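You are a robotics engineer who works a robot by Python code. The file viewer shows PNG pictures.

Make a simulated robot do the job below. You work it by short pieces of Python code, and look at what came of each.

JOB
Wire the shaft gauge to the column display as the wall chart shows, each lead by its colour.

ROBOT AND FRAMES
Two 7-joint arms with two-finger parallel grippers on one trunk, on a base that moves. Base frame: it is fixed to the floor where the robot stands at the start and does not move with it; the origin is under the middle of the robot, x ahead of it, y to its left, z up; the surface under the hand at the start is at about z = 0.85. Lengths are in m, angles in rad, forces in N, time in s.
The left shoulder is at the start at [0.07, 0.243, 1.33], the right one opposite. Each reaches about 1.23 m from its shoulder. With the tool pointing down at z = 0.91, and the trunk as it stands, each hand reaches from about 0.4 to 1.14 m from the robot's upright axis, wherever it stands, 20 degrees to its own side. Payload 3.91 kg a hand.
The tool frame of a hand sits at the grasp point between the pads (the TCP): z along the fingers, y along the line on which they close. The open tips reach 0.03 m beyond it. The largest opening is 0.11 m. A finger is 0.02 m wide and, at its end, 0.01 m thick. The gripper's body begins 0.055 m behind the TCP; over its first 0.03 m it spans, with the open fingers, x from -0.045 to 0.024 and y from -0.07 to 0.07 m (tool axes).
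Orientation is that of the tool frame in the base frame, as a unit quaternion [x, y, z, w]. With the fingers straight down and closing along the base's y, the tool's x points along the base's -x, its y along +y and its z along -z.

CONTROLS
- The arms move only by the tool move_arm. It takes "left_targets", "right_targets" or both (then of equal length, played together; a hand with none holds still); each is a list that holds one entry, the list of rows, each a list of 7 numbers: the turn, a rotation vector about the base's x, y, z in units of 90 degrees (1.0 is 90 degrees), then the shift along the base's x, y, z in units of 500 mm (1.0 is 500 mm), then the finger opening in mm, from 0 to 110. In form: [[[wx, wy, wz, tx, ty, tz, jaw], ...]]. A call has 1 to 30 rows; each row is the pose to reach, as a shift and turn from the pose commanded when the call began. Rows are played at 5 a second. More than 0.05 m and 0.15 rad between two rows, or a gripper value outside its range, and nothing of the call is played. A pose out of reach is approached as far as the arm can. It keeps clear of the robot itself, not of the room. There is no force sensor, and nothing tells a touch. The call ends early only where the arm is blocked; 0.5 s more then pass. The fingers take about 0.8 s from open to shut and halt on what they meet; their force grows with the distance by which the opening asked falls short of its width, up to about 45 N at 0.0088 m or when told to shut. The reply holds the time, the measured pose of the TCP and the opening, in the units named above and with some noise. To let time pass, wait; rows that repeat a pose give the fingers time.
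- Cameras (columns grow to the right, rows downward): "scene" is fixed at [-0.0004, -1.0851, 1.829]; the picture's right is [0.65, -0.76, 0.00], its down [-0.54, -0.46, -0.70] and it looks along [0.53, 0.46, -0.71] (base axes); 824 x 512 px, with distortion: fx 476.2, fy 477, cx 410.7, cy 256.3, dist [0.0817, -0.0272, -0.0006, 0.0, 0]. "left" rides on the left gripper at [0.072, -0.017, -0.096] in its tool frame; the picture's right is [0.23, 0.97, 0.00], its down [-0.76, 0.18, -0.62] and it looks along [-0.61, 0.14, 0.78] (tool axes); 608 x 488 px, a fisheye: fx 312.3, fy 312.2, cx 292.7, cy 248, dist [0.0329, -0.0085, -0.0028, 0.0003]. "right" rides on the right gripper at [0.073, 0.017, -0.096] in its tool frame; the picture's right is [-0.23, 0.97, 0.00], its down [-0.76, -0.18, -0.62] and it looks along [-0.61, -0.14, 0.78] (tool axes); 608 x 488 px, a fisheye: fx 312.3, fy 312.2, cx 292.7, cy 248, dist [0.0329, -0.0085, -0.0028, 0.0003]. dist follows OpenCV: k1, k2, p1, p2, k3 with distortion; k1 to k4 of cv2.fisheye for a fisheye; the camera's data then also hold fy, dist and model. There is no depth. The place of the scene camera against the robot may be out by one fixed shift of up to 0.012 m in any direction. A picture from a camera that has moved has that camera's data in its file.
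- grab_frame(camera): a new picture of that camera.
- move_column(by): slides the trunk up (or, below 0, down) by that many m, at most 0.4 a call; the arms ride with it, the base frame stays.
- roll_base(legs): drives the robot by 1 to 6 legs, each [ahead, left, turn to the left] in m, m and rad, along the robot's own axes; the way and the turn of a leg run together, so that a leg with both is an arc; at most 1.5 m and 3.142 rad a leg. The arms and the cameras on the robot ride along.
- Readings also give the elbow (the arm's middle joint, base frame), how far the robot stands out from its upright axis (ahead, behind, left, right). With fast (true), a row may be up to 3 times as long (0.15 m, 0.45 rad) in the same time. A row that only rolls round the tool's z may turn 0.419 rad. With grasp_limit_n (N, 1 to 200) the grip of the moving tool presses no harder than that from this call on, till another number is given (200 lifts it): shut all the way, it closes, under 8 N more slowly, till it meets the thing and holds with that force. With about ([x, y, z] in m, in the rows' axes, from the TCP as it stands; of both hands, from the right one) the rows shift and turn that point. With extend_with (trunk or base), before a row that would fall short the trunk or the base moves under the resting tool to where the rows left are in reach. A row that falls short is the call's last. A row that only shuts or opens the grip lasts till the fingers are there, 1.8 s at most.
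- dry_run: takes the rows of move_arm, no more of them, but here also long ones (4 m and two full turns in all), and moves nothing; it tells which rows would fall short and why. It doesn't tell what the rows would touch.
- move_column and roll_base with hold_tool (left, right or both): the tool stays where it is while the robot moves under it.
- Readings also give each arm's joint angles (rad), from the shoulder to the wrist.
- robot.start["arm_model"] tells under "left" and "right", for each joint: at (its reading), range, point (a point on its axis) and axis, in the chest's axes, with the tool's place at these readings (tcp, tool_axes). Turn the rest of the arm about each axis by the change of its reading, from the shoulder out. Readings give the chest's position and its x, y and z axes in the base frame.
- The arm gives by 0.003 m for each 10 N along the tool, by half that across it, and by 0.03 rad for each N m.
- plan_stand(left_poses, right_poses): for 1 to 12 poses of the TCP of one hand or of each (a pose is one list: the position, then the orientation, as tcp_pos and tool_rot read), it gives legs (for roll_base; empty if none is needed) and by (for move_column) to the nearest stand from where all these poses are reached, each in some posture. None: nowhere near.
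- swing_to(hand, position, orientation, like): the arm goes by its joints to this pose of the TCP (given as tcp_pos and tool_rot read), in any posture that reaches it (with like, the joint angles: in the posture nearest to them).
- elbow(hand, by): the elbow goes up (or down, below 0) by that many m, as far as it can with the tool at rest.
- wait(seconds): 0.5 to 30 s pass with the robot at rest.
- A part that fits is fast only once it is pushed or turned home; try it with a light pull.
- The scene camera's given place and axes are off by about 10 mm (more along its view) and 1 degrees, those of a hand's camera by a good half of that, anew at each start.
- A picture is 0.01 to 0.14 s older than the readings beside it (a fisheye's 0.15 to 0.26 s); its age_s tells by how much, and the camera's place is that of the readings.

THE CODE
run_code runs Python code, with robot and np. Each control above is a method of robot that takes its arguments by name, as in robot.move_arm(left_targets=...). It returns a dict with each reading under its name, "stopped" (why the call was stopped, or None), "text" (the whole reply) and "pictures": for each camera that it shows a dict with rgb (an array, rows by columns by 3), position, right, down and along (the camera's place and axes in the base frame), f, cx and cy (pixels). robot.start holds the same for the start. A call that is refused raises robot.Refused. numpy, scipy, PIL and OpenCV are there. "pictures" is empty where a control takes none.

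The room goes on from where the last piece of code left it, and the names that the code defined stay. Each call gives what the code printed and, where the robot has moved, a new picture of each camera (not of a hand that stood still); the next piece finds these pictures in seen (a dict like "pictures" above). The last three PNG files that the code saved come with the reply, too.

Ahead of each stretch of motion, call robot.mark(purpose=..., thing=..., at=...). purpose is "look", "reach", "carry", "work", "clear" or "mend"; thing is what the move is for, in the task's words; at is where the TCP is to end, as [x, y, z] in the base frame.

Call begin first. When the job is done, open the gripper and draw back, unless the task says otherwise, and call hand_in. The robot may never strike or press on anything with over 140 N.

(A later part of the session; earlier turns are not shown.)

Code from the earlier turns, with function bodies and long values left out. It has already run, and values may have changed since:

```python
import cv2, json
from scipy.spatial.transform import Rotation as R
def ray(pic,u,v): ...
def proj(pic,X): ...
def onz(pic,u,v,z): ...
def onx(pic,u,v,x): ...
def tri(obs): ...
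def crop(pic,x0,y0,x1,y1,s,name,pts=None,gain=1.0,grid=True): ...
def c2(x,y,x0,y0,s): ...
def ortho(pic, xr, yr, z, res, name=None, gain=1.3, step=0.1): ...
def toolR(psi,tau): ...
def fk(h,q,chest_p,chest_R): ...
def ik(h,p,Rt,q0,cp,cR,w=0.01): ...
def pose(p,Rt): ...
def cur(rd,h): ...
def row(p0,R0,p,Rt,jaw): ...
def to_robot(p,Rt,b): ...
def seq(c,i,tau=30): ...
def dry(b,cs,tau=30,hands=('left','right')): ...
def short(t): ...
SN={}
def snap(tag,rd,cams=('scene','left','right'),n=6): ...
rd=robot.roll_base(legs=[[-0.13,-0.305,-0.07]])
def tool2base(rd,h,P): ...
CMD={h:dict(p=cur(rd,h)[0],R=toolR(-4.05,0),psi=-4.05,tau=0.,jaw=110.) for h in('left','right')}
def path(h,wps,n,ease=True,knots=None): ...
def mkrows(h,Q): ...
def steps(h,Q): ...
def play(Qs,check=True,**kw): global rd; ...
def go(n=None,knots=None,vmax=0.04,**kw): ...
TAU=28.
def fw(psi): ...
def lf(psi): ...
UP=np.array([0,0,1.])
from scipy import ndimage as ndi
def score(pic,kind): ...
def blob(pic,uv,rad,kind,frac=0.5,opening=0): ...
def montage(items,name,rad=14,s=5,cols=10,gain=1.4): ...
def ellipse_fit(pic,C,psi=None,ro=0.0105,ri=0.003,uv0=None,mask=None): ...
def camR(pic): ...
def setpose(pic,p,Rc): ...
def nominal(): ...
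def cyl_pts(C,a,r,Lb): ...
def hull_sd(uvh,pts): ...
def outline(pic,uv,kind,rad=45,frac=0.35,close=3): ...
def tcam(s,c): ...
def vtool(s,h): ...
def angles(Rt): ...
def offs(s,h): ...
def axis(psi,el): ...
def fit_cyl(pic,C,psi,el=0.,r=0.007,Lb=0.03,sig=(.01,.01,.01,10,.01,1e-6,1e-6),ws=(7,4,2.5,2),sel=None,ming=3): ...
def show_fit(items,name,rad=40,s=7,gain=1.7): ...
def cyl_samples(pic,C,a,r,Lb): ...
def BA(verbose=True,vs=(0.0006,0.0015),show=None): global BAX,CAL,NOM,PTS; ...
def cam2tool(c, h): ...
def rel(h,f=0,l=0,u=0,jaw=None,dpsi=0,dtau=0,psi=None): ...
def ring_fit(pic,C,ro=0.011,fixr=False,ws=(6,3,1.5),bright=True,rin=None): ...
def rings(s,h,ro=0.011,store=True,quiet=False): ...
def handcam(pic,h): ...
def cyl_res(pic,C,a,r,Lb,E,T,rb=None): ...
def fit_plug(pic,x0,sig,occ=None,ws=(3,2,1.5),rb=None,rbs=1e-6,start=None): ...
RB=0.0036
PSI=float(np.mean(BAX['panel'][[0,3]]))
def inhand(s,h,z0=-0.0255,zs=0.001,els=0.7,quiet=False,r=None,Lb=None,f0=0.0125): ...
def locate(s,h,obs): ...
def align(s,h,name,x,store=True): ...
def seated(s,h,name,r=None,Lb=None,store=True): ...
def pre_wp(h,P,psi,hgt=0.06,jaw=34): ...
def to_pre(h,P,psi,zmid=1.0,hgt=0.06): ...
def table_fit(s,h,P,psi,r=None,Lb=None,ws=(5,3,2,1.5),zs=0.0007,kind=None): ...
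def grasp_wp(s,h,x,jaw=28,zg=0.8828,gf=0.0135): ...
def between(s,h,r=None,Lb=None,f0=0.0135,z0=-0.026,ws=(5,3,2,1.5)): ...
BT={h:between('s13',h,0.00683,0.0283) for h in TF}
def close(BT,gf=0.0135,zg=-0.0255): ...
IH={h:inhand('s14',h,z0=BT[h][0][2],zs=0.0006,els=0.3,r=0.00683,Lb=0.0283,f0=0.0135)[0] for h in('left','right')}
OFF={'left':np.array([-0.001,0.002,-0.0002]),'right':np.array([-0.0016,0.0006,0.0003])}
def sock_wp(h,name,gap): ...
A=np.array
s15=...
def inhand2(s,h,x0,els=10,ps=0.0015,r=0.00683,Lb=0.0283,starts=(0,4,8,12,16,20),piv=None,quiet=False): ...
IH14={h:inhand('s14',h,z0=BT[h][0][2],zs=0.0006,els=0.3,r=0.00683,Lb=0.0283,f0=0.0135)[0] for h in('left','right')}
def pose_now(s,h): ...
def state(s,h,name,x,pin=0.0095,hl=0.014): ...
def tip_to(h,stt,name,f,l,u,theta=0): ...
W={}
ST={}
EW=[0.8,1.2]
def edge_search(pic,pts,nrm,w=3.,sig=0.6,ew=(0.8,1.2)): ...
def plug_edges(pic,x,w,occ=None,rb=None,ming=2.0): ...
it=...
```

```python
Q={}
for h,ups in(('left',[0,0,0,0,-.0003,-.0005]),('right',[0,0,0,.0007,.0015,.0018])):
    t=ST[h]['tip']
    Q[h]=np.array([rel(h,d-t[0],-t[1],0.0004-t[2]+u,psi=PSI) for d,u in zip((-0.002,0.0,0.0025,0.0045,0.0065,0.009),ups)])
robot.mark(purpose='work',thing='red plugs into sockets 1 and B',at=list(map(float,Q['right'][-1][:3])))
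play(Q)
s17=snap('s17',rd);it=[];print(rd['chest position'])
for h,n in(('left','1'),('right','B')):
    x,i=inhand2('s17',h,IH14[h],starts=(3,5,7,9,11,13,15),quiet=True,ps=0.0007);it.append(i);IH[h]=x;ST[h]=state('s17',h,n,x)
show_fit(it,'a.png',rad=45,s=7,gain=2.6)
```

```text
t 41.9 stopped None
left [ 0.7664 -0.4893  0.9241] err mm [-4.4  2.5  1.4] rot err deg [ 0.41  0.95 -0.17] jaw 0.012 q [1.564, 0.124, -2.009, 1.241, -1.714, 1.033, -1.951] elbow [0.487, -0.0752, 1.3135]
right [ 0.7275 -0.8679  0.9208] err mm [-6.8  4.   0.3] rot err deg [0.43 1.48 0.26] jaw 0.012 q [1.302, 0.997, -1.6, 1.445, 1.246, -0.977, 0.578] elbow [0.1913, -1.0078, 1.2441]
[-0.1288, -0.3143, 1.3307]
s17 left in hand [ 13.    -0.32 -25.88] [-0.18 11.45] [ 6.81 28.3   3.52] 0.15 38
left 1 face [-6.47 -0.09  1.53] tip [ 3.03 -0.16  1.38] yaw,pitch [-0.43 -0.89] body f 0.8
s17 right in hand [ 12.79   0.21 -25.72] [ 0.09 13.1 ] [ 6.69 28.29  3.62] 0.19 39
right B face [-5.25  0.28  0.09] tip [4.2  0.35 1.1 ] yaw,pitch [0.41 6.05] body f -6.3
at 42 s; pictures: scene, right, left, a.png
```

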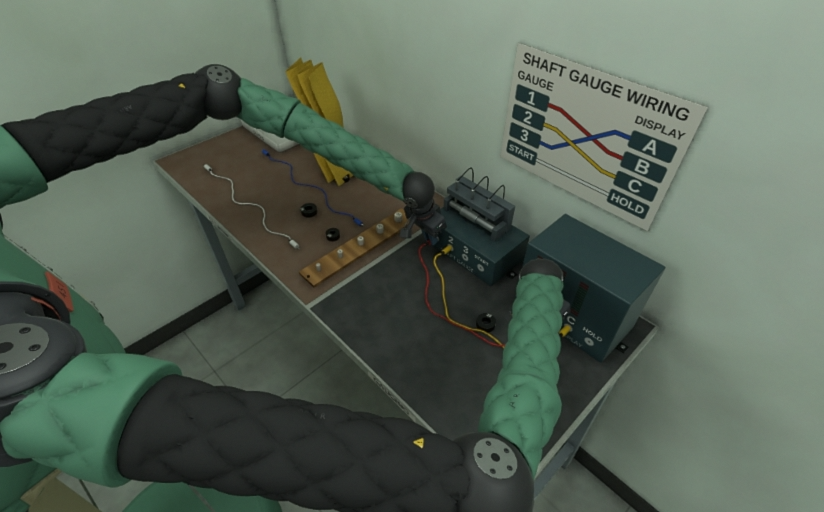

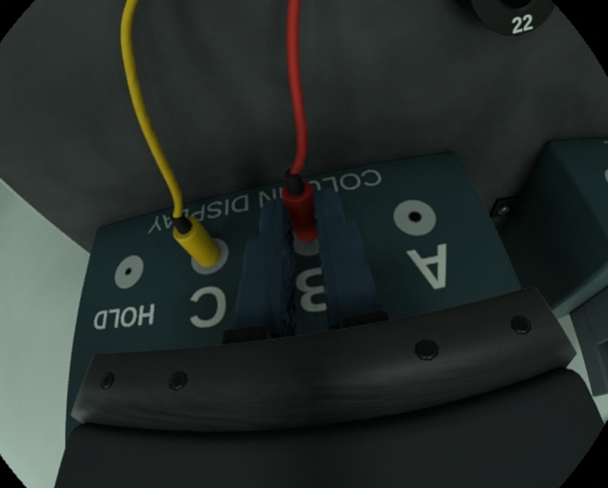

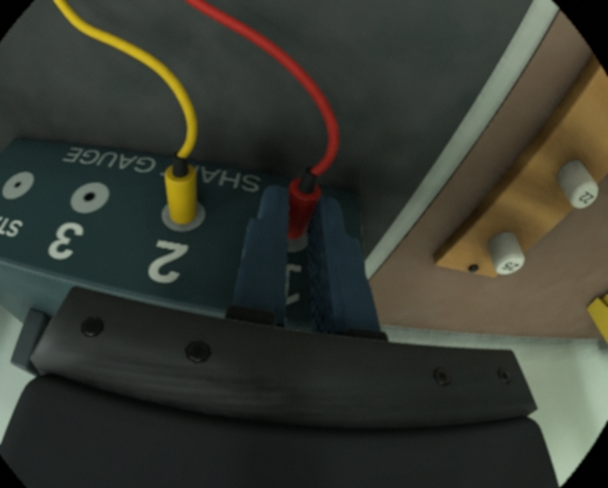

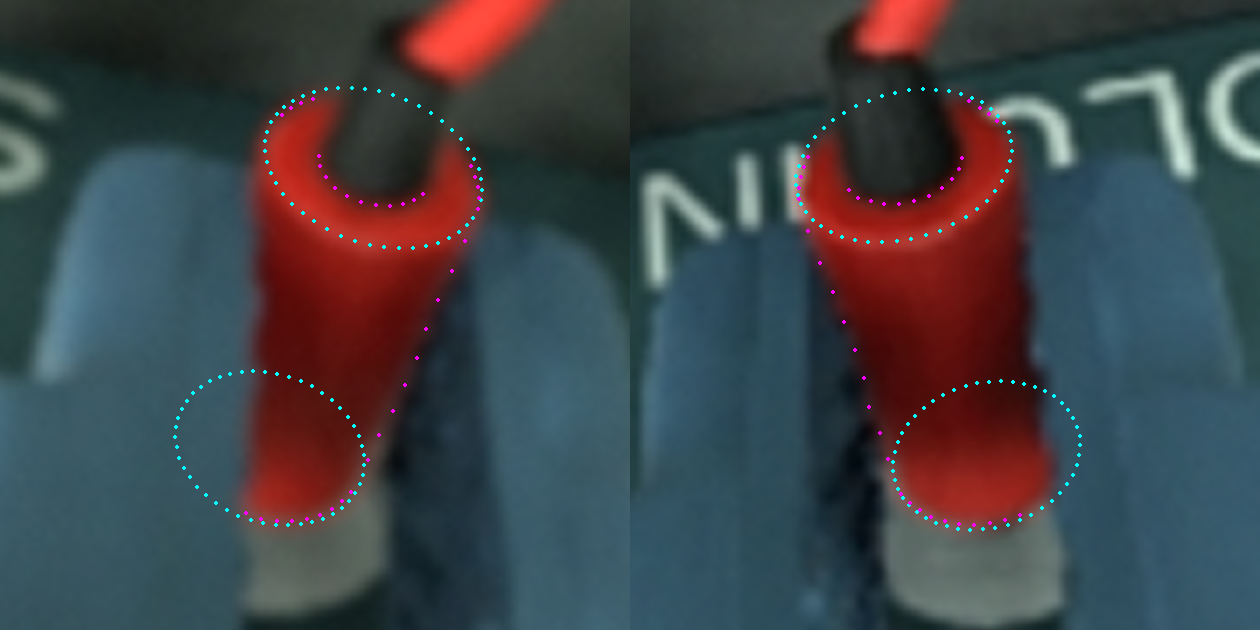

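```python
ks=(0.15,0.35,0.6,0.8,1)
Q={'left':np.array([rel('left',0.0075*k,0,-0.001*min(1,2*k),psi=PSI) for k in ks]),
   'right':np.array([rel('right',0.0055*k-0.00094*k,-0.0003,0.0024*min(1,2.2*k)-0.0004*k,psi=PSI,dtau=2*k) for k in ks])}
robot.mark(purpose='work',thing='press the red plugs home in sockets 1 and B',at=list(map(float,Q['right'][-1][:3])))
play(Q)
s18=snap('s18',rd);it=[];print(rd['chest position'])
for h,n in(('left','1'),('right','B')):
    x,i=inhand2('s18',h,IH14[h],starts=(1,3,5,7,9,11,13,15),quiet=True,ps=0.0007);it.append(i);IH[h]=x;ST[h]=state('s18',h,n,x)
show_fit(it,'a.png',rad=45,s=7,gain=2.6)
```

```text
t 43.3 stopped None
left [ 0.7703 -0.4906  0.9237] err mm [-8.   1.9  2. ] rot err deg [ 0.42  1.06 -0.17] jaw 0.012 q [1.557, 0.117, -2.004, 1.215, -1.702, 1.037, -1.974] elbow [0.4888, -0.0803, 1.3071]
right [ 0.7308 -0.8669  0.9216] err mm [-8.   5.8 -0.9] rot err deg [0.53 1.72 0.26] jaw 0.012 q [1.297, 0.997, -1.593, 1.443, 1.227, -0.949, 0.586] elbow [0.1946, -1.009, 1.2431]
[-0.1309, -0.3132, 1.3313]
s18 left in hand [ 13.12  -0.26 -26.01] [-0.05 11.42] [ 6.8  28.3   3.52] 0.12 38
left 1 face [-1.42 -0.1   1.25] tip [ 8.08 -0.15  1.06] yaw,pitch [-0.3  -1.15] body f 6.2
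s18 right in hand [ 11.98   0.29 -25.15] [0.13 4.48] [ 6.76 28.3   3.61] 0.13 38
right B face [-1.78  0.21  1.47] tip [7.72 0.29 1.36] yaw,pitch [ 0.52 -0.67] body f -5.3
at 43 s; pictures: scene, right, left, a.png
```

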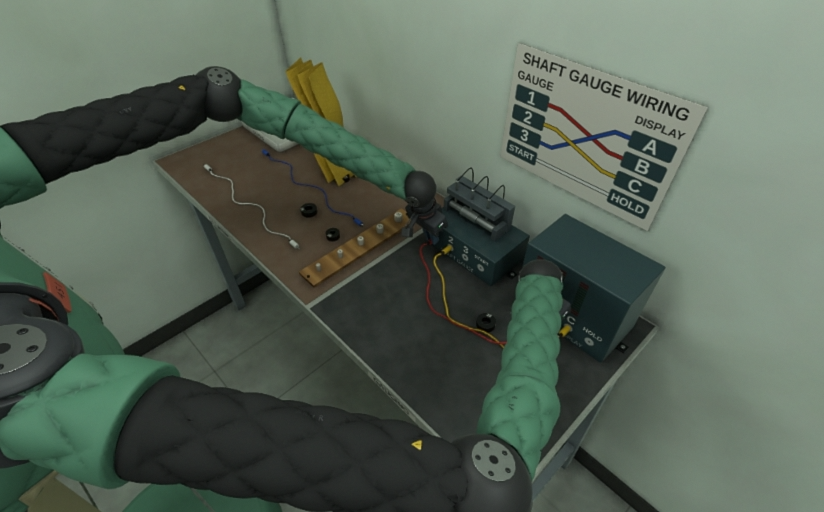

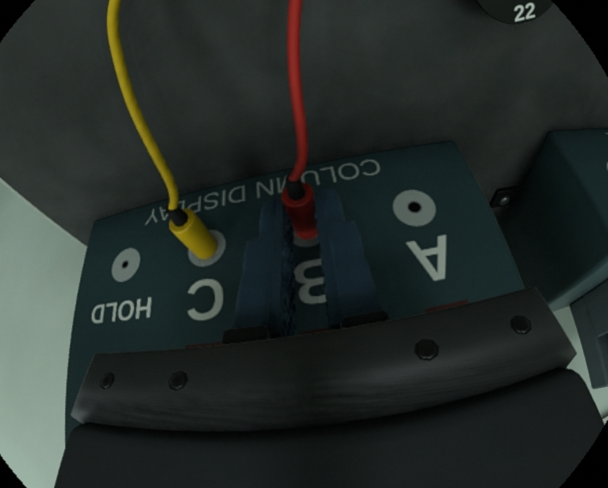

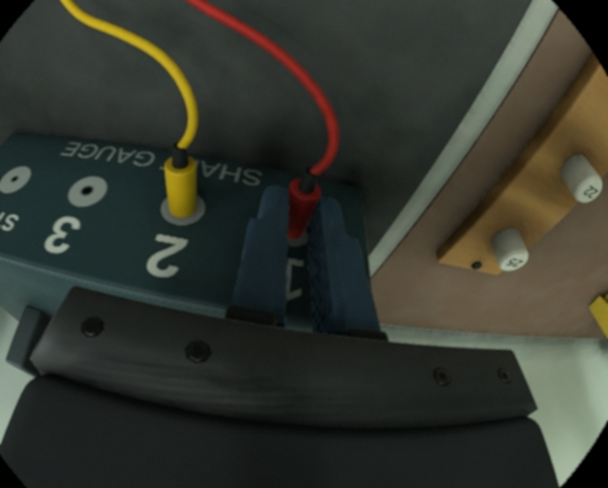

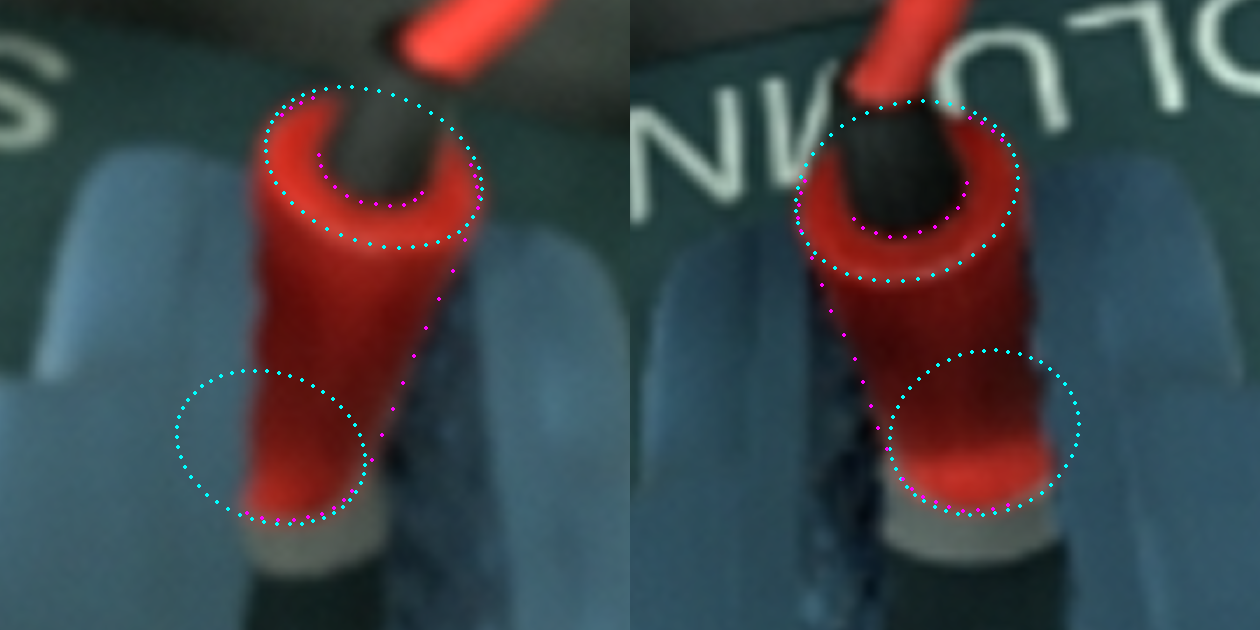

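```python
Q={}
for h,b,l,u in(('left',-0.008,0,0.0012),('right',-0.008,0.0008,-0.0012)):
    Q[h]=np.array([rel(h,0.0015,psi=PSI),rel(h,0.0015,psi=PSI)]+[rel(h,b*k,l*k,u*k,psi=PSI) for k in(0.35,0.8,1)])
robot.mark(purpose='work',thing='press the red plugs home and check with a light pull',at=list(map(float,Q['right'][-1][:3])))
play(Q)
s19=snap('s19',rd);print(rd['chest position'])
for h,n in(('left','1'),('right','B')):
    x,i=inhand2('s19',h,IH14[h],starts=(1,3,5,7,9,11,13,15),quiet=True,ps=0.0007);IH[h]=x;ST[h]=state('s19',h,n,x)
```

```text
t 44.6 stopped None
left [ 0.7699 -0.4904  0.9233] err mm [-0.4  1.4  0.4] rot err deg [ 0.27  0.37 -0.19] jaw 0.012 q [1.56, 0.126, -2.011, 1.241, -1.728, 1.023, -1.944] elbow [0.4882, -0.0762, 1.3177]
right [ 0.7307 -0.8692  0.9217] err mm [-0.2  1.9  0.4] rot err deg [0.33 0.45 0.35] jaw 0.012 q [1.29, 1.011, -1.597, 1.471, 1.192, -0.927, 0.616] elbow [0.188, -1.0164, 1.2478]
[-0.1243, -0.3152, 1.3372]
s19 left in hand [ 13.17  -0.29 -26.05] [ 0.03 12.  ] [ 6.8  28.29  3.54] 0.16 38
left 1 face [-1.33 -0.15  1.12] tip [ 8.17 -0.2   1.15] yaw,pitch [-0.28  0.16] body f 5.0
s19 right in hand [ 11.83   0.27 -25.06] [0.02 3.85] [ 6.77 28.3   3.61] 0.15 38
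right B face [-1.76  0.33  1.29] tip [7.74 0.39 1.29] yaw,pitch [ 0.32 -0.05] body f -7.2
at 45 s; pictures: scene
```

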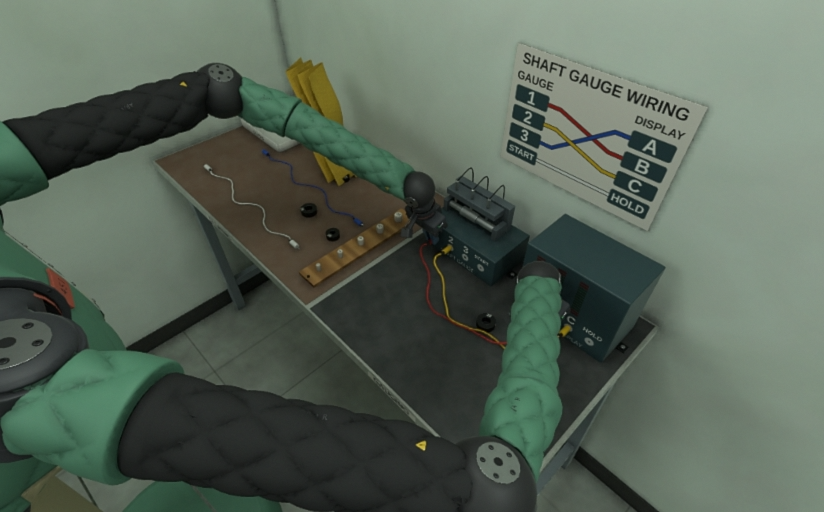

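```python
robot.mark(purpose='clear',thing='red lead',at=list(map(float,CMD['right']['p'])))
play({h:np.array([rel(h,jaw=32)]) for h in('left','right')})
s20=snap('s20',rd)
show_fit([seated('s20',h,n,0.00683,0.0283) for h,n in(('left','1'),('right','B'))],'a.png',rad=45,s=7,gain=2)
TAU=34.
GF=0.0145
def pre_wp(h,P,psi,hgt=0.06,jaw=34):
    return (np.array([P[0],P[1],0.882+hgt])-GF*fw(psi)-OFF[h],psi,TAU,jaw)
def to_pre(h,P,psi,zmid=1.0,hgt=0.06,dx=0):
    c=CMD[h];e=pre_wp(h,P,psi,hgt)
    w1=c['p']-0.028*fw(PSI)+0.045*UP
    mid=(w1+e[0])/2;mid[2]=zmid;mid[0]+=dx
    w3=e[0]+0.07*(w1-e[0])*[1,1,0]+0.03*UP
    return [(w1,c['psi'],c['tau'],34),(mid,(c['psi']+psi)/2,TAU-3,34),(w3,psi+0.06*(c['psi']-psi),TAU,34),e]
W={'left':to_pre('left',PTS['wL'],85,1.02,dx=-0.04),'right':to_pre('right',PTS['wR'],-95,1.02)}
kn=[0.06,0.5,0.92,1]
print([steps(h,path(h,W[h],30,knots=kn)) for h in W])
print(robot.dry_run(**{h+'_targets':[mkrows(h,path(h,W[h],30,knots=kn))] for h in W})['text'])
```

```text
t 45.7 stopped None
left [ 0.7695 -0.4902  0.924 ] err mm [-0.8  1.6  1.1] rot err deg [0.19 0.26 0.38] jaw 0.0319 q [1.56, 0.124, -2.012, 1.241, -1.728, 1.026, -1.936] elbow [0.4869, -0.0774, 1.3116]
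right [ 0.73   -0.8686  0.9239] err mm [-0.9  2.5  2.6] rot err deg [-0.02  0.1   0.28] jaw 0.0318 q [1.292, 1.014, -1.597, 1.478, 1.182, -0.927, 0.625] elbow [0.1859, -1.0154, 1.247]
left 1 seated: centre-socket [-14.27   0.01   0.  ] [-5.33 -0.53] [ 6.84 28.81  3.58] 0.24
right B seated: centre-socket [-13.93   0.01   0.  ] [-5.53 -0.06] [ 6.8  28.51  3.7 ] 0.17
[(np.float64(0.05572415630231795), 0.11174349498616143), (np.float64(0.04776005637386293), 0.10605466309436258)]
every row is in reach
at 46 s; pictures: scene, right, left, a.png
```

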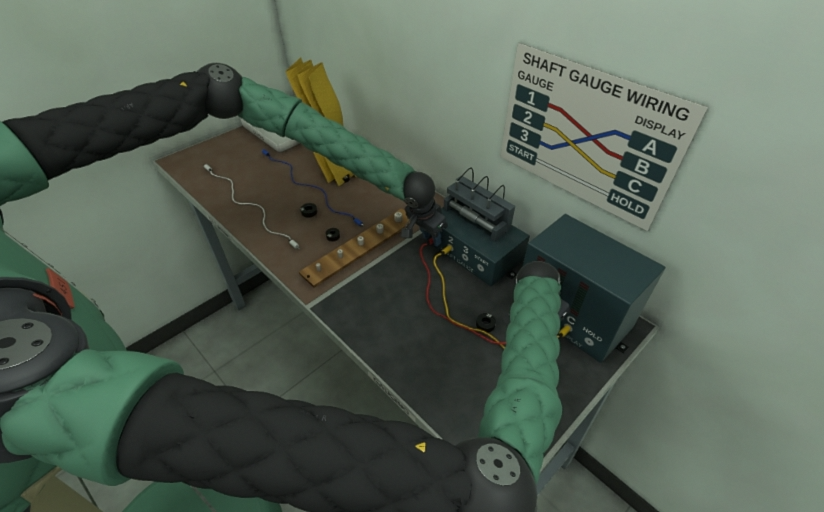

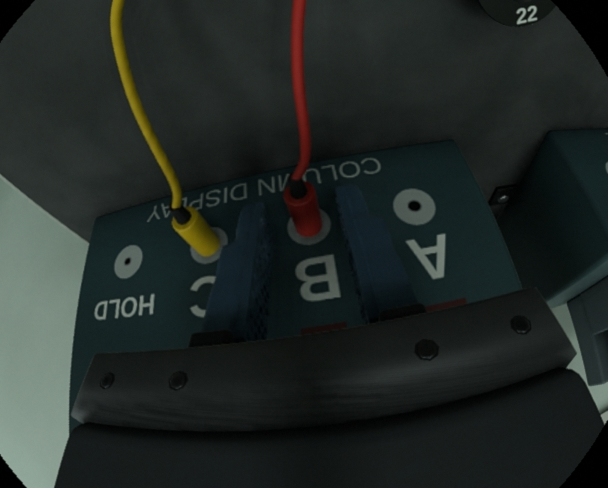

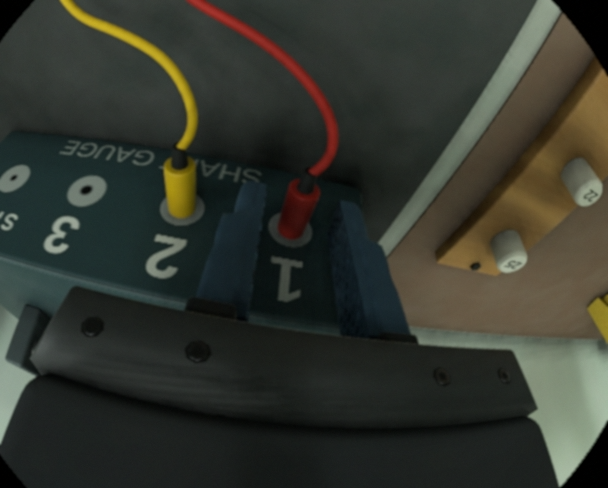

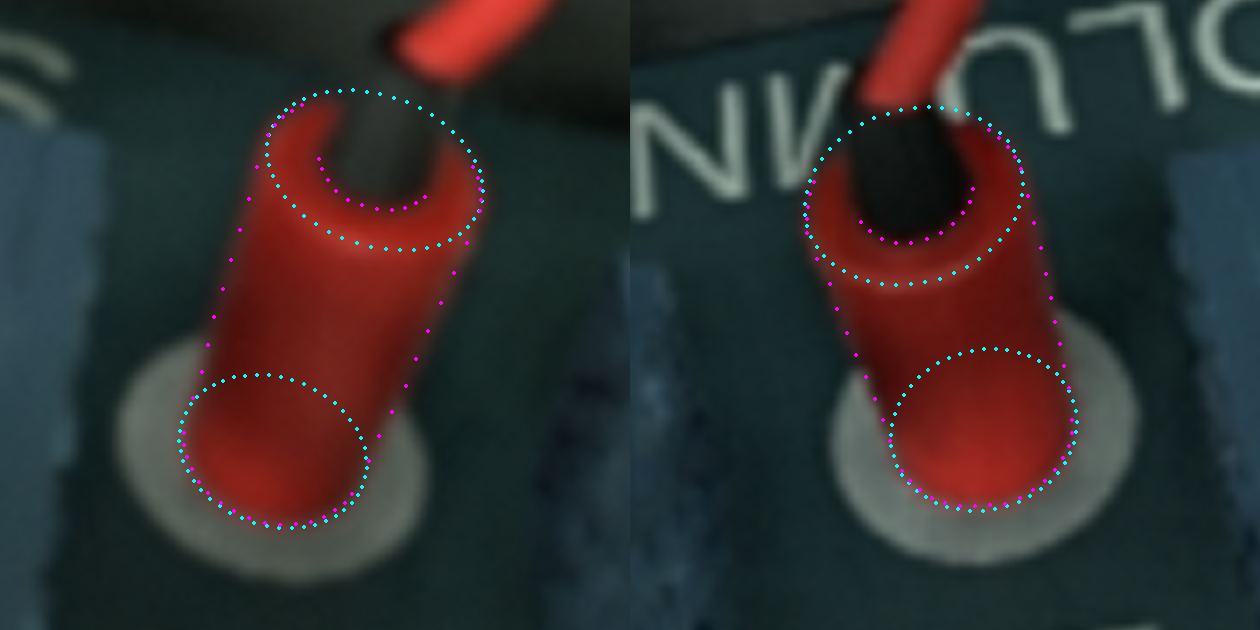

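```python
def smooth(W,knots,peak=0.85,a=0.2,nmax=30,slow=None):
    D={h:np.vstack([list(CMD[h]['p'])+[CMD[h]['psi'],CMD[h]['tau'],CMD[h]['jaw']],path(h,W[h],600,ease=False,knots=knots)]) for h in W}
    ds=np.max([np.maximum(np.linalg.norm(np.diff(d[:,:3],axis=0),axis=1)/0.05,np.radians(np.hypot(np.diff(d[:,3]),np.diff(d[:,4])))/0.15) for d in D.values()],0)+1e-9
    if slow is not None:ds=ds*slow(np.linspace(0,1,len(ds)))
    s=np.r_[0,np.cumsum(ds)];n=min(nmax,int(np.ceil(s[-1]/peak/(1-a))))
    u=np.arange(1,n+1)/n;u=np.where(u<a,u*u/(2*a*(1-a)),np.where(u>1-a,1-(1-u)**2/(2*a*(1-a)),(u-a/2)/(1-a)))
    Q={h:np.stack([np.interp(u*s[-1],s,d[:,k]) for k in range(6)],1) for h,d in D.items()}
    print('rows',n,[np.round(steps(h,Q[h]),3) for h in Q]);return Q
Q=smooth(W,kn)
robot.mark(purpose='reach',thing='both plugs of the white lead',at=list(map(float,W['right'][-1][0])))
if play(Q):
    s21=snap('s21',rd)
    show_fit([(tcam('s21',h),proj(tcam('s21',h),PTS[n])[0],[],[]) for h,n in(('left','wL'),('right','wR'))],'a.png',rad=45,s=7,gain=1.3)
```

```text
rows 28 [array([0.041, 0.083]), array([0.037, 0.082])]
t 54.2 stopped None
left [0.5868 0.3401 0.9437] err mm [-2.9  2.   1.5] rot err deg [-0.11 -0.06  0.23] jaw 0.0344 q [1.672, 1.285, -2.129, 1.747, -2.171, 1.419, -0.946] elbow [0.1653, 0.4262, 1.3357]
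right [ 0.536  -0.1492  0.9433] err mm [-2.2  2.9  1.6] rot err deg [ 0.25 -0.3   0.17] jaw 0.0342 q [1.862, -0.323, -2.388, 1.44, 2.03, -1.346, 3.037] elbow [0.415, -0.3933, 1.4548]
at 54 s; pictures: scene, right, left, a.png
```

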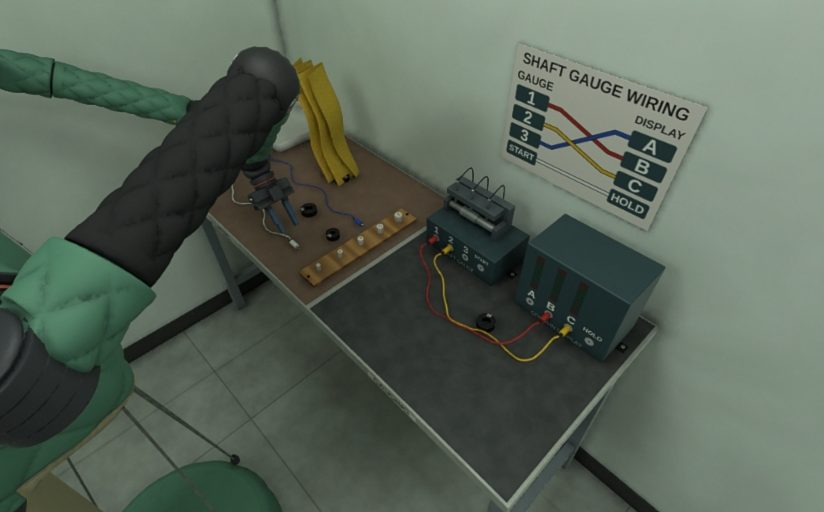

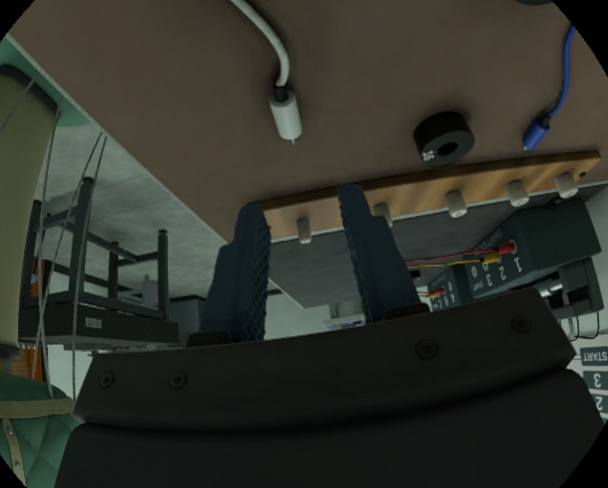

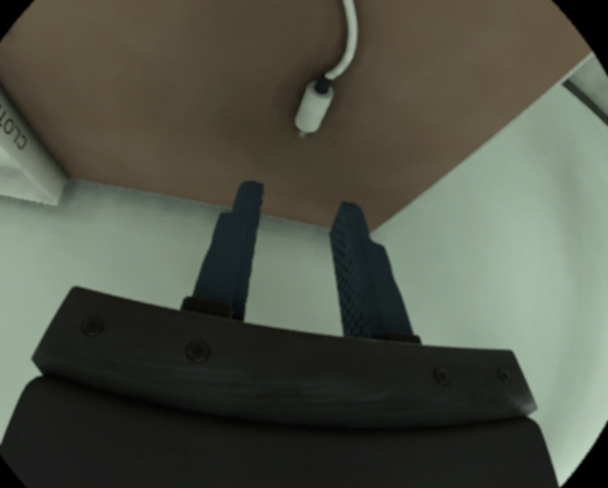

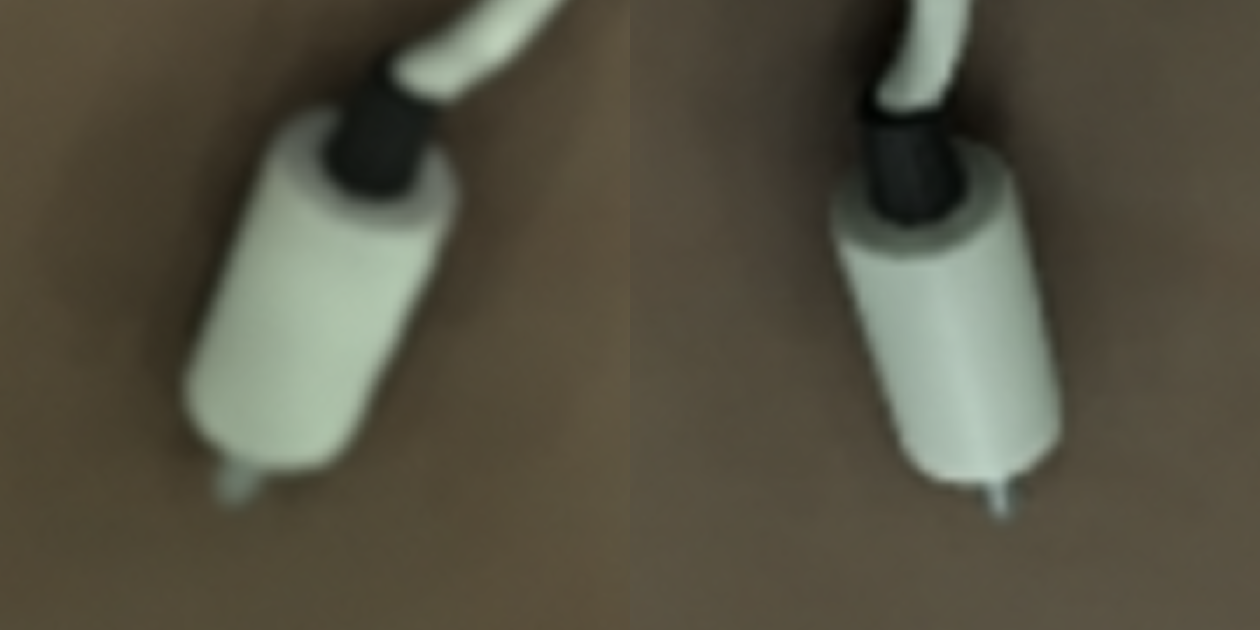

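```python
EW[:]=[1.0,0.6]
TF={}
for h,n,ps in(('left','wL',85),('right','wR',-95)):
    c=tcam('s21',h);uv=blob(c,proj(c,PTS[n])[0],38,'white',0.4);P=onz(c,*uv,0.8568)
    x,E,T,e=fit_plug(c,np.r_[P,ps,0,0.0069,0.0285],(.01,.01,.0002,15,.01,.001,.003),ws=(4,3,2,1.5),rbs=.0003)
    print(h,x[:3],x[3].round(2),(x[5:]*1e3).round(2),e.std().round(2),len(E),offs('s21',h))
    a=fw(x[3]);TF[h]=(x,(c,proj(c,x[:3]+a*0.005)[0],E,np.vstack([proj(c,cyl_pts(x[:3],a,*x[5:7])),proj(c,cyl_pts(x[:3]+a*(0.014+0.007),a,0.00175,0.014)[48::6])])))
show_fit([TF[h][1] for h in TF],'a.png',rad=36,s=9,gain=1.5)
```

```text
left [0.5904 0.3528 0.8568] 83.7 [ 7.07 28.27  3.33] 0.12 56 (array([-0.0009,  0.0026, -0.    ]), np.float64(-0.0026714989627123487), np.float64(0.0574071007907051), np.float64(-0.10200262521564389))
right [ 0.5353 -0.1687  0.8568] -96.25 [ 6.95 32.72  6.59] 0.29 44 (array([-0.0013,  0.0033,  0.0016]), np.float64(0.22483955992021265), np.float64(-0.18840727332185736), np.float64(0.31672282058571494))
at 54 s; pictures: a.png
```

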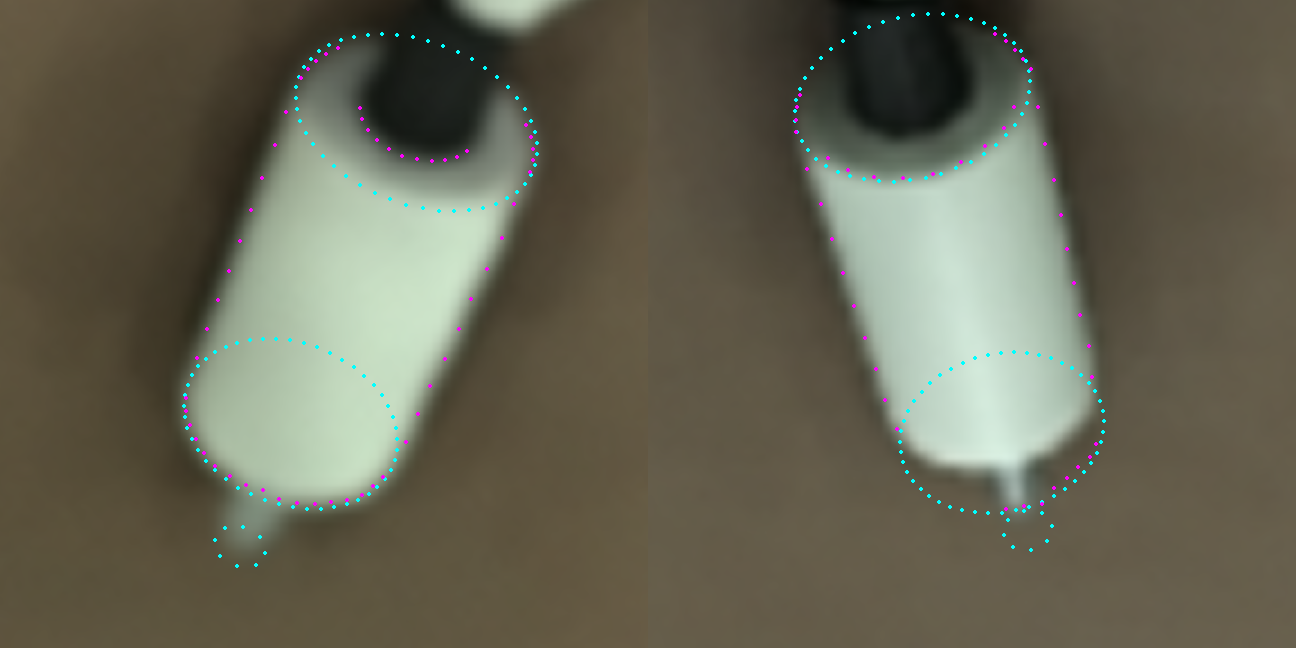

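```python
def multi(c,x0,sig,offsets,occ=None,ws=(2,1.5,1.5),rb=None,rbs=.00015):
    best=None
    for o in offsets:
        st_=np.array(x0[:5],float)+o
        x,E,T,e=fit_plug(c,x0,sig,occ=occ,ws=ws,rb=rb,rbs=rbs,start=st_)
        sc=np.sum(np.exp(-(e/0.35)**2))
        if best is None or sc>best[0]:best=(sc,x,E,T,e)
    return best
def item(c,x,E): return (c,proj(c,x[:3])[0],E,proj(c,cyl_pts(x[:3],axis(*x[3:5]),*x[5:7])))
def table_fit(s,h,P,psi,kind,r,Lb,rb=0.0035):
    c=tcam(s,h);uv=blob(c,proj(c,P)[0],38,kind,0.4);P=onz(c,*uv,0.8568)
    sc,x,E,T,e=multi(c,np.r_[P,psi,0,r,Lb],(.01,.01,.0004,15,.01,.0002,.0004),[np.r_[fw(psi)*d,dp,0] for d in(-.004,-.002,0,.002) for dp in(-3,3)],rb=rb,ws=(3,2,1.5))
    print(s,h,'table fit',x[:3],x[3].round(2),(x[5:]*1e3).round(2),e.std().round(2),len(E),round(sc,1));return x,item(c,x,E)
TF={h:table_fit('s21',h,PTS[n],ps,'white',0.007,0.0283) for h,n,ps in(('left','wL',84),('right','wR',-96))}
show_fit([TF[h][1] for h in TF],'a.png',rad=36,s=9,gain=1.5)
```

```text
s21 left table fit [0.5904 0.3528 0.8568] 83.69 [ 7.07 28.33  3.38] 0.12 56 50.5
s21 right table fit [ 0.5356 -0.1665  0.8568] -96.13 [ 6.96 28.36  3.58] 0.14 55 47.6
at 54 s; pictures: a.png
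```

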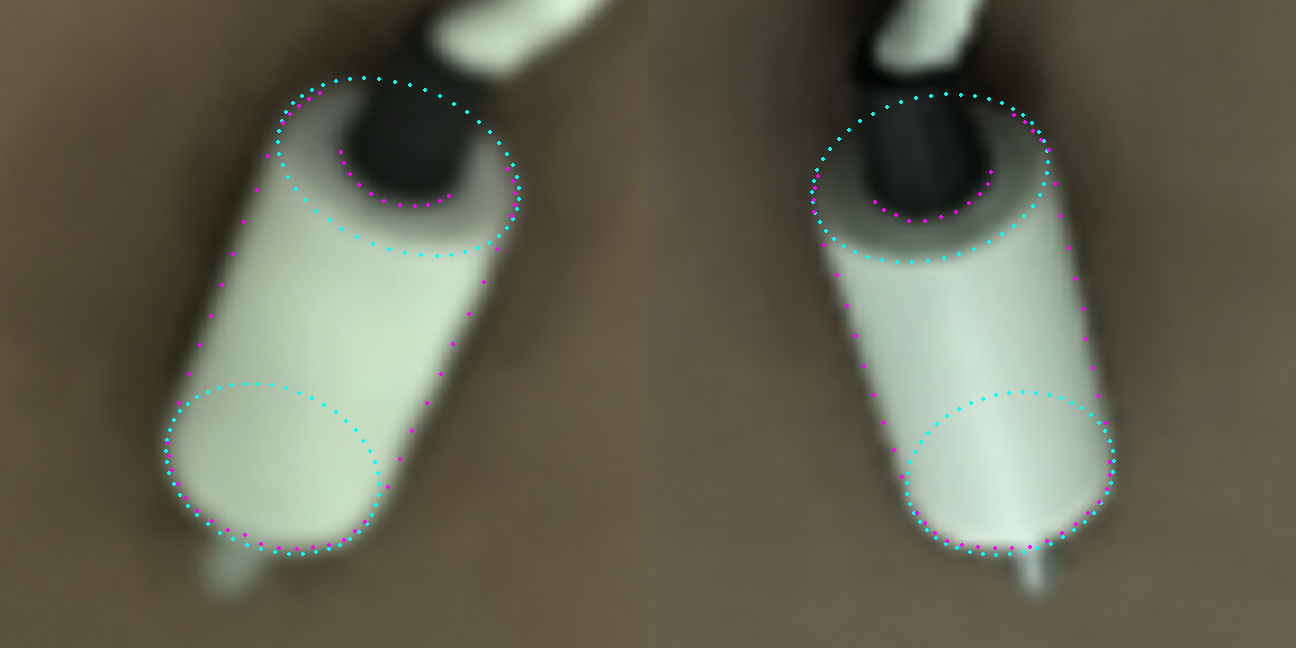

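```python
W={h:[grasp_wp('s21',h,TF[h][0],zg=0.8813,gf=GF)] for h in TF}
robot.mark(purpose='reach',thing='both plugs of the white lead',at=list(map(float,W['right'][0][0])))
if go(n=5,**W):
    s22=snap('s22',rd)
    def between(s,h,r,Lb,rb=0.0035):
        c=handcam(SN[s][h],h);dz=0.8562-vtool(s,h)[0][2]
        sc,x,E,T,e=multi(c,np.r_[GF,0,dz,0,0,r,Lb],(.005,.005,.001,5,.3,.0001,.0002),[np.r_[f,l,0,0,0] for f in(-.003,0,.003) for l in(-.002,0,.002)],rb=rb,ws=(3,2,1.5))
        print(s,h,'between',(x[:3]*1e3).round(2),'prior z',round(dz*1e3,2),x[3:5].round(2),(x[5:]*1e3).round(2),e.std().round(2),len(E))
        return x,item(c,x,E)
    BT={h:between('s22',h,r,0.0285) for h,r in(('left',0.0071),('right',0.007))}
    show_fit([BT[h][1] for h in TF],'a.png',rad=45,s=7,gain=1.5)
```

```text
rows 5
t 56.2 stopped None
left [0.5899 0.3364 0.8826] err mm [0.2 0.7 1.3] rot err deg [ 0.01  0.25 -0.06] jaw 0.0279 q [1.587, 1.234, -2.149, 1.695, -2.197, 1.33, -0.904] elbow [0.1902, 0.4138, 1.318]
right [ 0.5365 -0.1534  0.8809] err mm [-1.9  1.9  1.2] rot err deg [0.02 0.07 0.22] jaw 0.0281 q [1.792, -0.375, -2.482, 1.374, 2.061, -1.285, 3.032] elbow [0.4166, -0.3692, 1.4157]
s22 left between [ 14.76   0.58 -25.06] prior z -24.53 [ 0.19 -0.04] [ 7.07 28.48  3.51] 0.13 56
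s22 right between [ 13.35   0.01 -25.49] prior z -25.71 [-0.04 -0.03] [ 6.99 28.51  3.7 ] 0.16 56
at 56 s; pictures: scene, right, left, a.png
```

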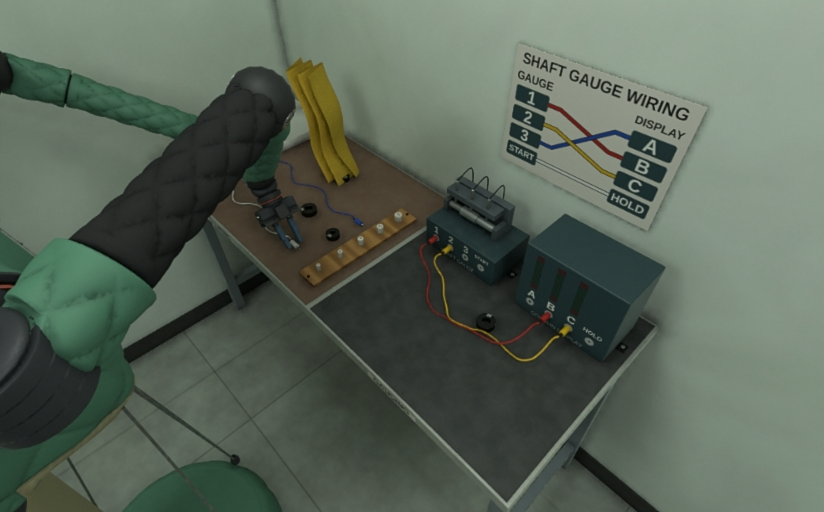

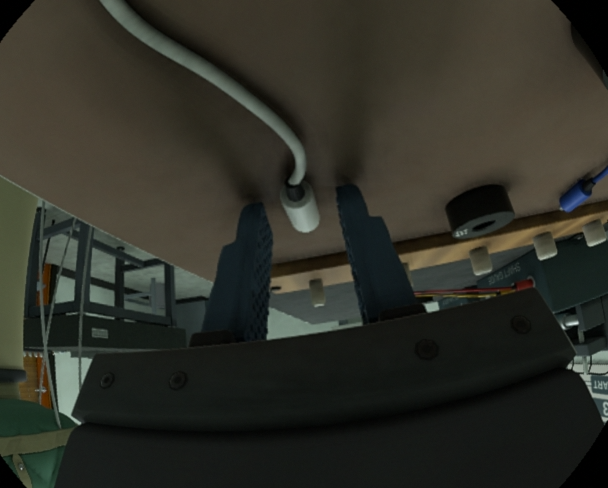

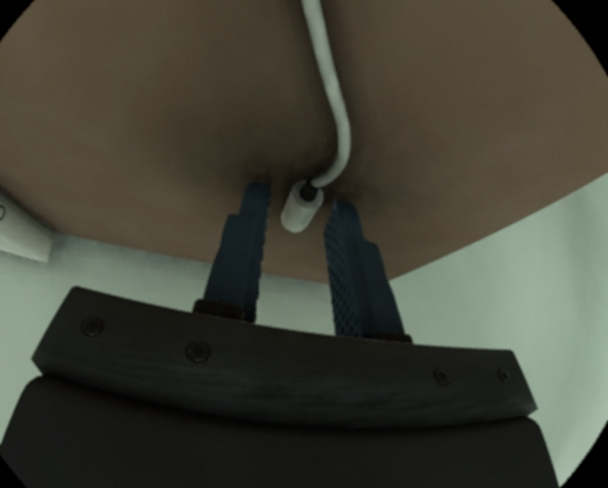

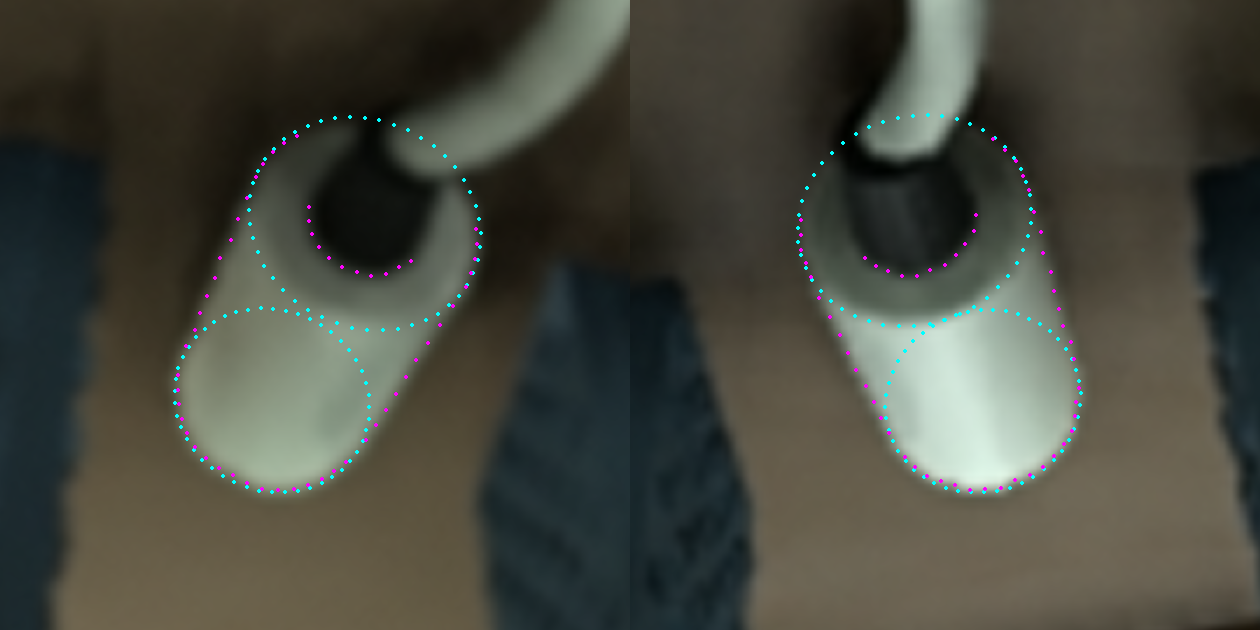

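```python
robot.mark(purpose='reach',thing='both plugs of the white lead',at=list(map(float,CMD['right']['p'])))
close(BT,gf=GF,zg=-0.0247)
s23=snap('s23',rd)
def inhand3(s,h,x0,r,Lb,rb,els=10,ps=0.0007,starts=(0,),quiet=False):
    c=handcam(SN[s][h],h)
    sc,x,E,T,e=multi(c,np.r_[x0[0],0,x0[2],0,np.mean(starts),r,Lb],(.002,.0004,ps,0.7,els,.00008,.00008),[np.r_[0,0,dz,0,el-np.mean(starts)] for el in starts for dz in((0,-0.0007) if len(starts)>1 else(0,))],occ=-1 if h=='left' else 1,rb=rb,rbs=.0001,ws=(2.5,1.5,1.5))
    print(s,h,'in hand',(x[:3]*1e3).round(2),x[3:5].round(2),(x[5:]*1e3).round(2),e.std().round(2),len(E),round(sc,1));return x,item(c,x,E)
GEO={'left':(0.00707,0.0285,0.0035),'right':(0.00699,0.0285,0.0037)}
R0={h:inhand3('s23',h,[GF,0,-0.0248],*GEO[h],els=0.3) for h in GEO};IH0={h:R0[h][0] for h in GEO};IH=dict(IH0)
show_fit([R0[h][1] for h in GEO],'a.png',rad=45,s=7,gain=1.5)
cl,cr=CMD['left'],CMD['right']
el,er=sock_wp('left','START',0.028),sock_wp('right','HOLD',0.028)
W={'left':[(cl['p']+[-0.003,-0.02,0.075],80,38,0),(A([0.565,0.13,1.09]),62,46,0),(A([0.55,-0.2,1.10]),35,48,0),(A([0.58,-0.53,0.995]),8,42,0),(el[0]-0.05*fw(PSI)+0.003*UP-[0,-0.008,0],PSI,TAU,0),el],
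   'right':[(cr['p']+[0,-0.006,0.075],-88,37,0),(A([0.52,-0.33,1.09]),-70,45,0),(A([0.505,-0.635,1.10]),-45,48,0),(A([0.545,-0.895,0.995]),-18,42,0),(er[0]-0.05*fw(PSI)+0.003*UP+[0,0.004,0],PSI,TAU,0),er]}
kn=[0.065,0.26,0.53,0.82,0.955,1]
Q=smooth(W,kn,a=0.12)
print(robot.dry_run(**{h+'_targets':[mkrows(h,Q[h])] for h in W})['text'])
def boots(Q):
    B={h:np.array([q[:3]+toolR(q[3],q[4])@toolR(0,TAU).T@[GF-0.026,0,-0.025] for q in Q[h]]) for h in Q}
    return np.linalg.norm(B['left']-B['right'],axis=1),B
d,B=boots(Q);print(np.c_[d,B['left'],B['right']].round(3))
```

```text
t 56.9 stopped None
left [0.5881 0.3378 0.8836] err mm [-1.1  1.7  2.6] rot err deg [-0.19  0.21  0.1 ] jaw 0.0119 q [1.585, 1.236, -2.149, 1.695, -2.197, 1.33, -0.906] elbow [0.1902, 0.4138, 1.318]
right [ 0.5354 -0.1524  0.8811] err mm [-3.2  1.8  2.1] rot err deg [ 0.18 -0.12  0.2 ] jaw 0.0121 q [1.792, -0.375, -2.482, 1.375, 2.059, -1.279, 3.035] elbow [0.4166, -0.3692, 1.4157]
s23 left in hand [ 14.97  -0.03 -24.96] [ 0.4  -0.12] [ 7.06 28.49  3.56] 0.19 38 30.5
s23 right in hand [ 12.9    0.09 -24.49] [-0.1   0.14] [ 7.03 28.51  3.7 ] 0.15 38 31.7
rows 30 [array([0.046, 0.093]), array([0.046, 0.087])]
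every row is in reach
[[ 0.469  0.588  0.324  0.862  0.54  -0.143  0.86 ]
 [ 0.467  0.587  0.321  0.881  0.539 -0.144  0.879]
 [ 0.463  0.586  0.314  0.912  0.539 -0.147  0.91 ]
 [ 0.455  0.583  0.295  0.95   0.537 -0.157  0.949]
 [ 0.451  0.578  0.267  0.985  0.534 -0.182  0.984]
 [ 0.451  0.574  0.233  1.015  0.53  -0.215  1.014]
 [ 0.451  0.569  0.196  1.04   0.525 -0.253  1.04 ]
 [ 0.452  0.565  0.154  1.058  0.52  -0.295  1.058]
 [ 0.45   0.561  0.11   1.064  0.517 -0.338  1.064]
 [ 0.448  0.558  0.064  1.067  0.513 -0.382  1.067]
 [ 0.446  0.555  0.018  1.069  0.51  -0.425  1.069]
 [ 0.444  0.552 -0.027  1.07   0.508 -0.469  1.07 ]
 [ 0.442  0.549 -0.073  1.071  0.505 -0.513  1.071]
 [ 0.439  0.548 -0.119  1.072  0.503 -0.556  1.072]
 [ 0.435  0.546 -0.164  1.073  0.502 -0.597  1.073]
 [ 0.43   0.546 -0.21   1.073  0.501 -0.637  1.073]
 [ 0.423  0.546 -0.256  1.069  0.502 -0.676  1.069]
 [ 0.415  0.548 -0.301  1.06   0.504 -0.714  1.06 ]
 [ 0.407  0.55  -0.345  1.048  0.508 -0.749  1.048]
 [ 0.398  0.553 -0.388  1.032  0.512 -0.784  1.032]
 [ 0.389  0.557 -0.43   1.015  0.518 -0.817  1.015]
 [ 0.379  0.562 -0.472  0.997  0.525 -0.849  0.997]
 [ 0.368  0.569 -0.512  0.978  0.533 -0.879  0.978]
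 [ 0.357  0.578 -0.552  0.957  0.545 -0.907  0.957]
 [ 0.346  0.597 -0.585  0.934  0.565 -0.93   0.934]
 [ 0.336  0.623 -0.614  0.912  0.592 -0.949  0.912]
 [ 0.328  0.655 -0.638  0.897  0.626 -0.965  0.897]
 [ 0.325  0.685 -0.648  0.894  0.656 -0.972  0.894]
 [ 0.324  0.704 -0.652  0.894  0.675 -0.975  0.893]
 [ 0.324  0.71  -0.653  0.894  0.681 -0.975  0.893]]
at 57 s; pictures: scene, right, left, a.png
```

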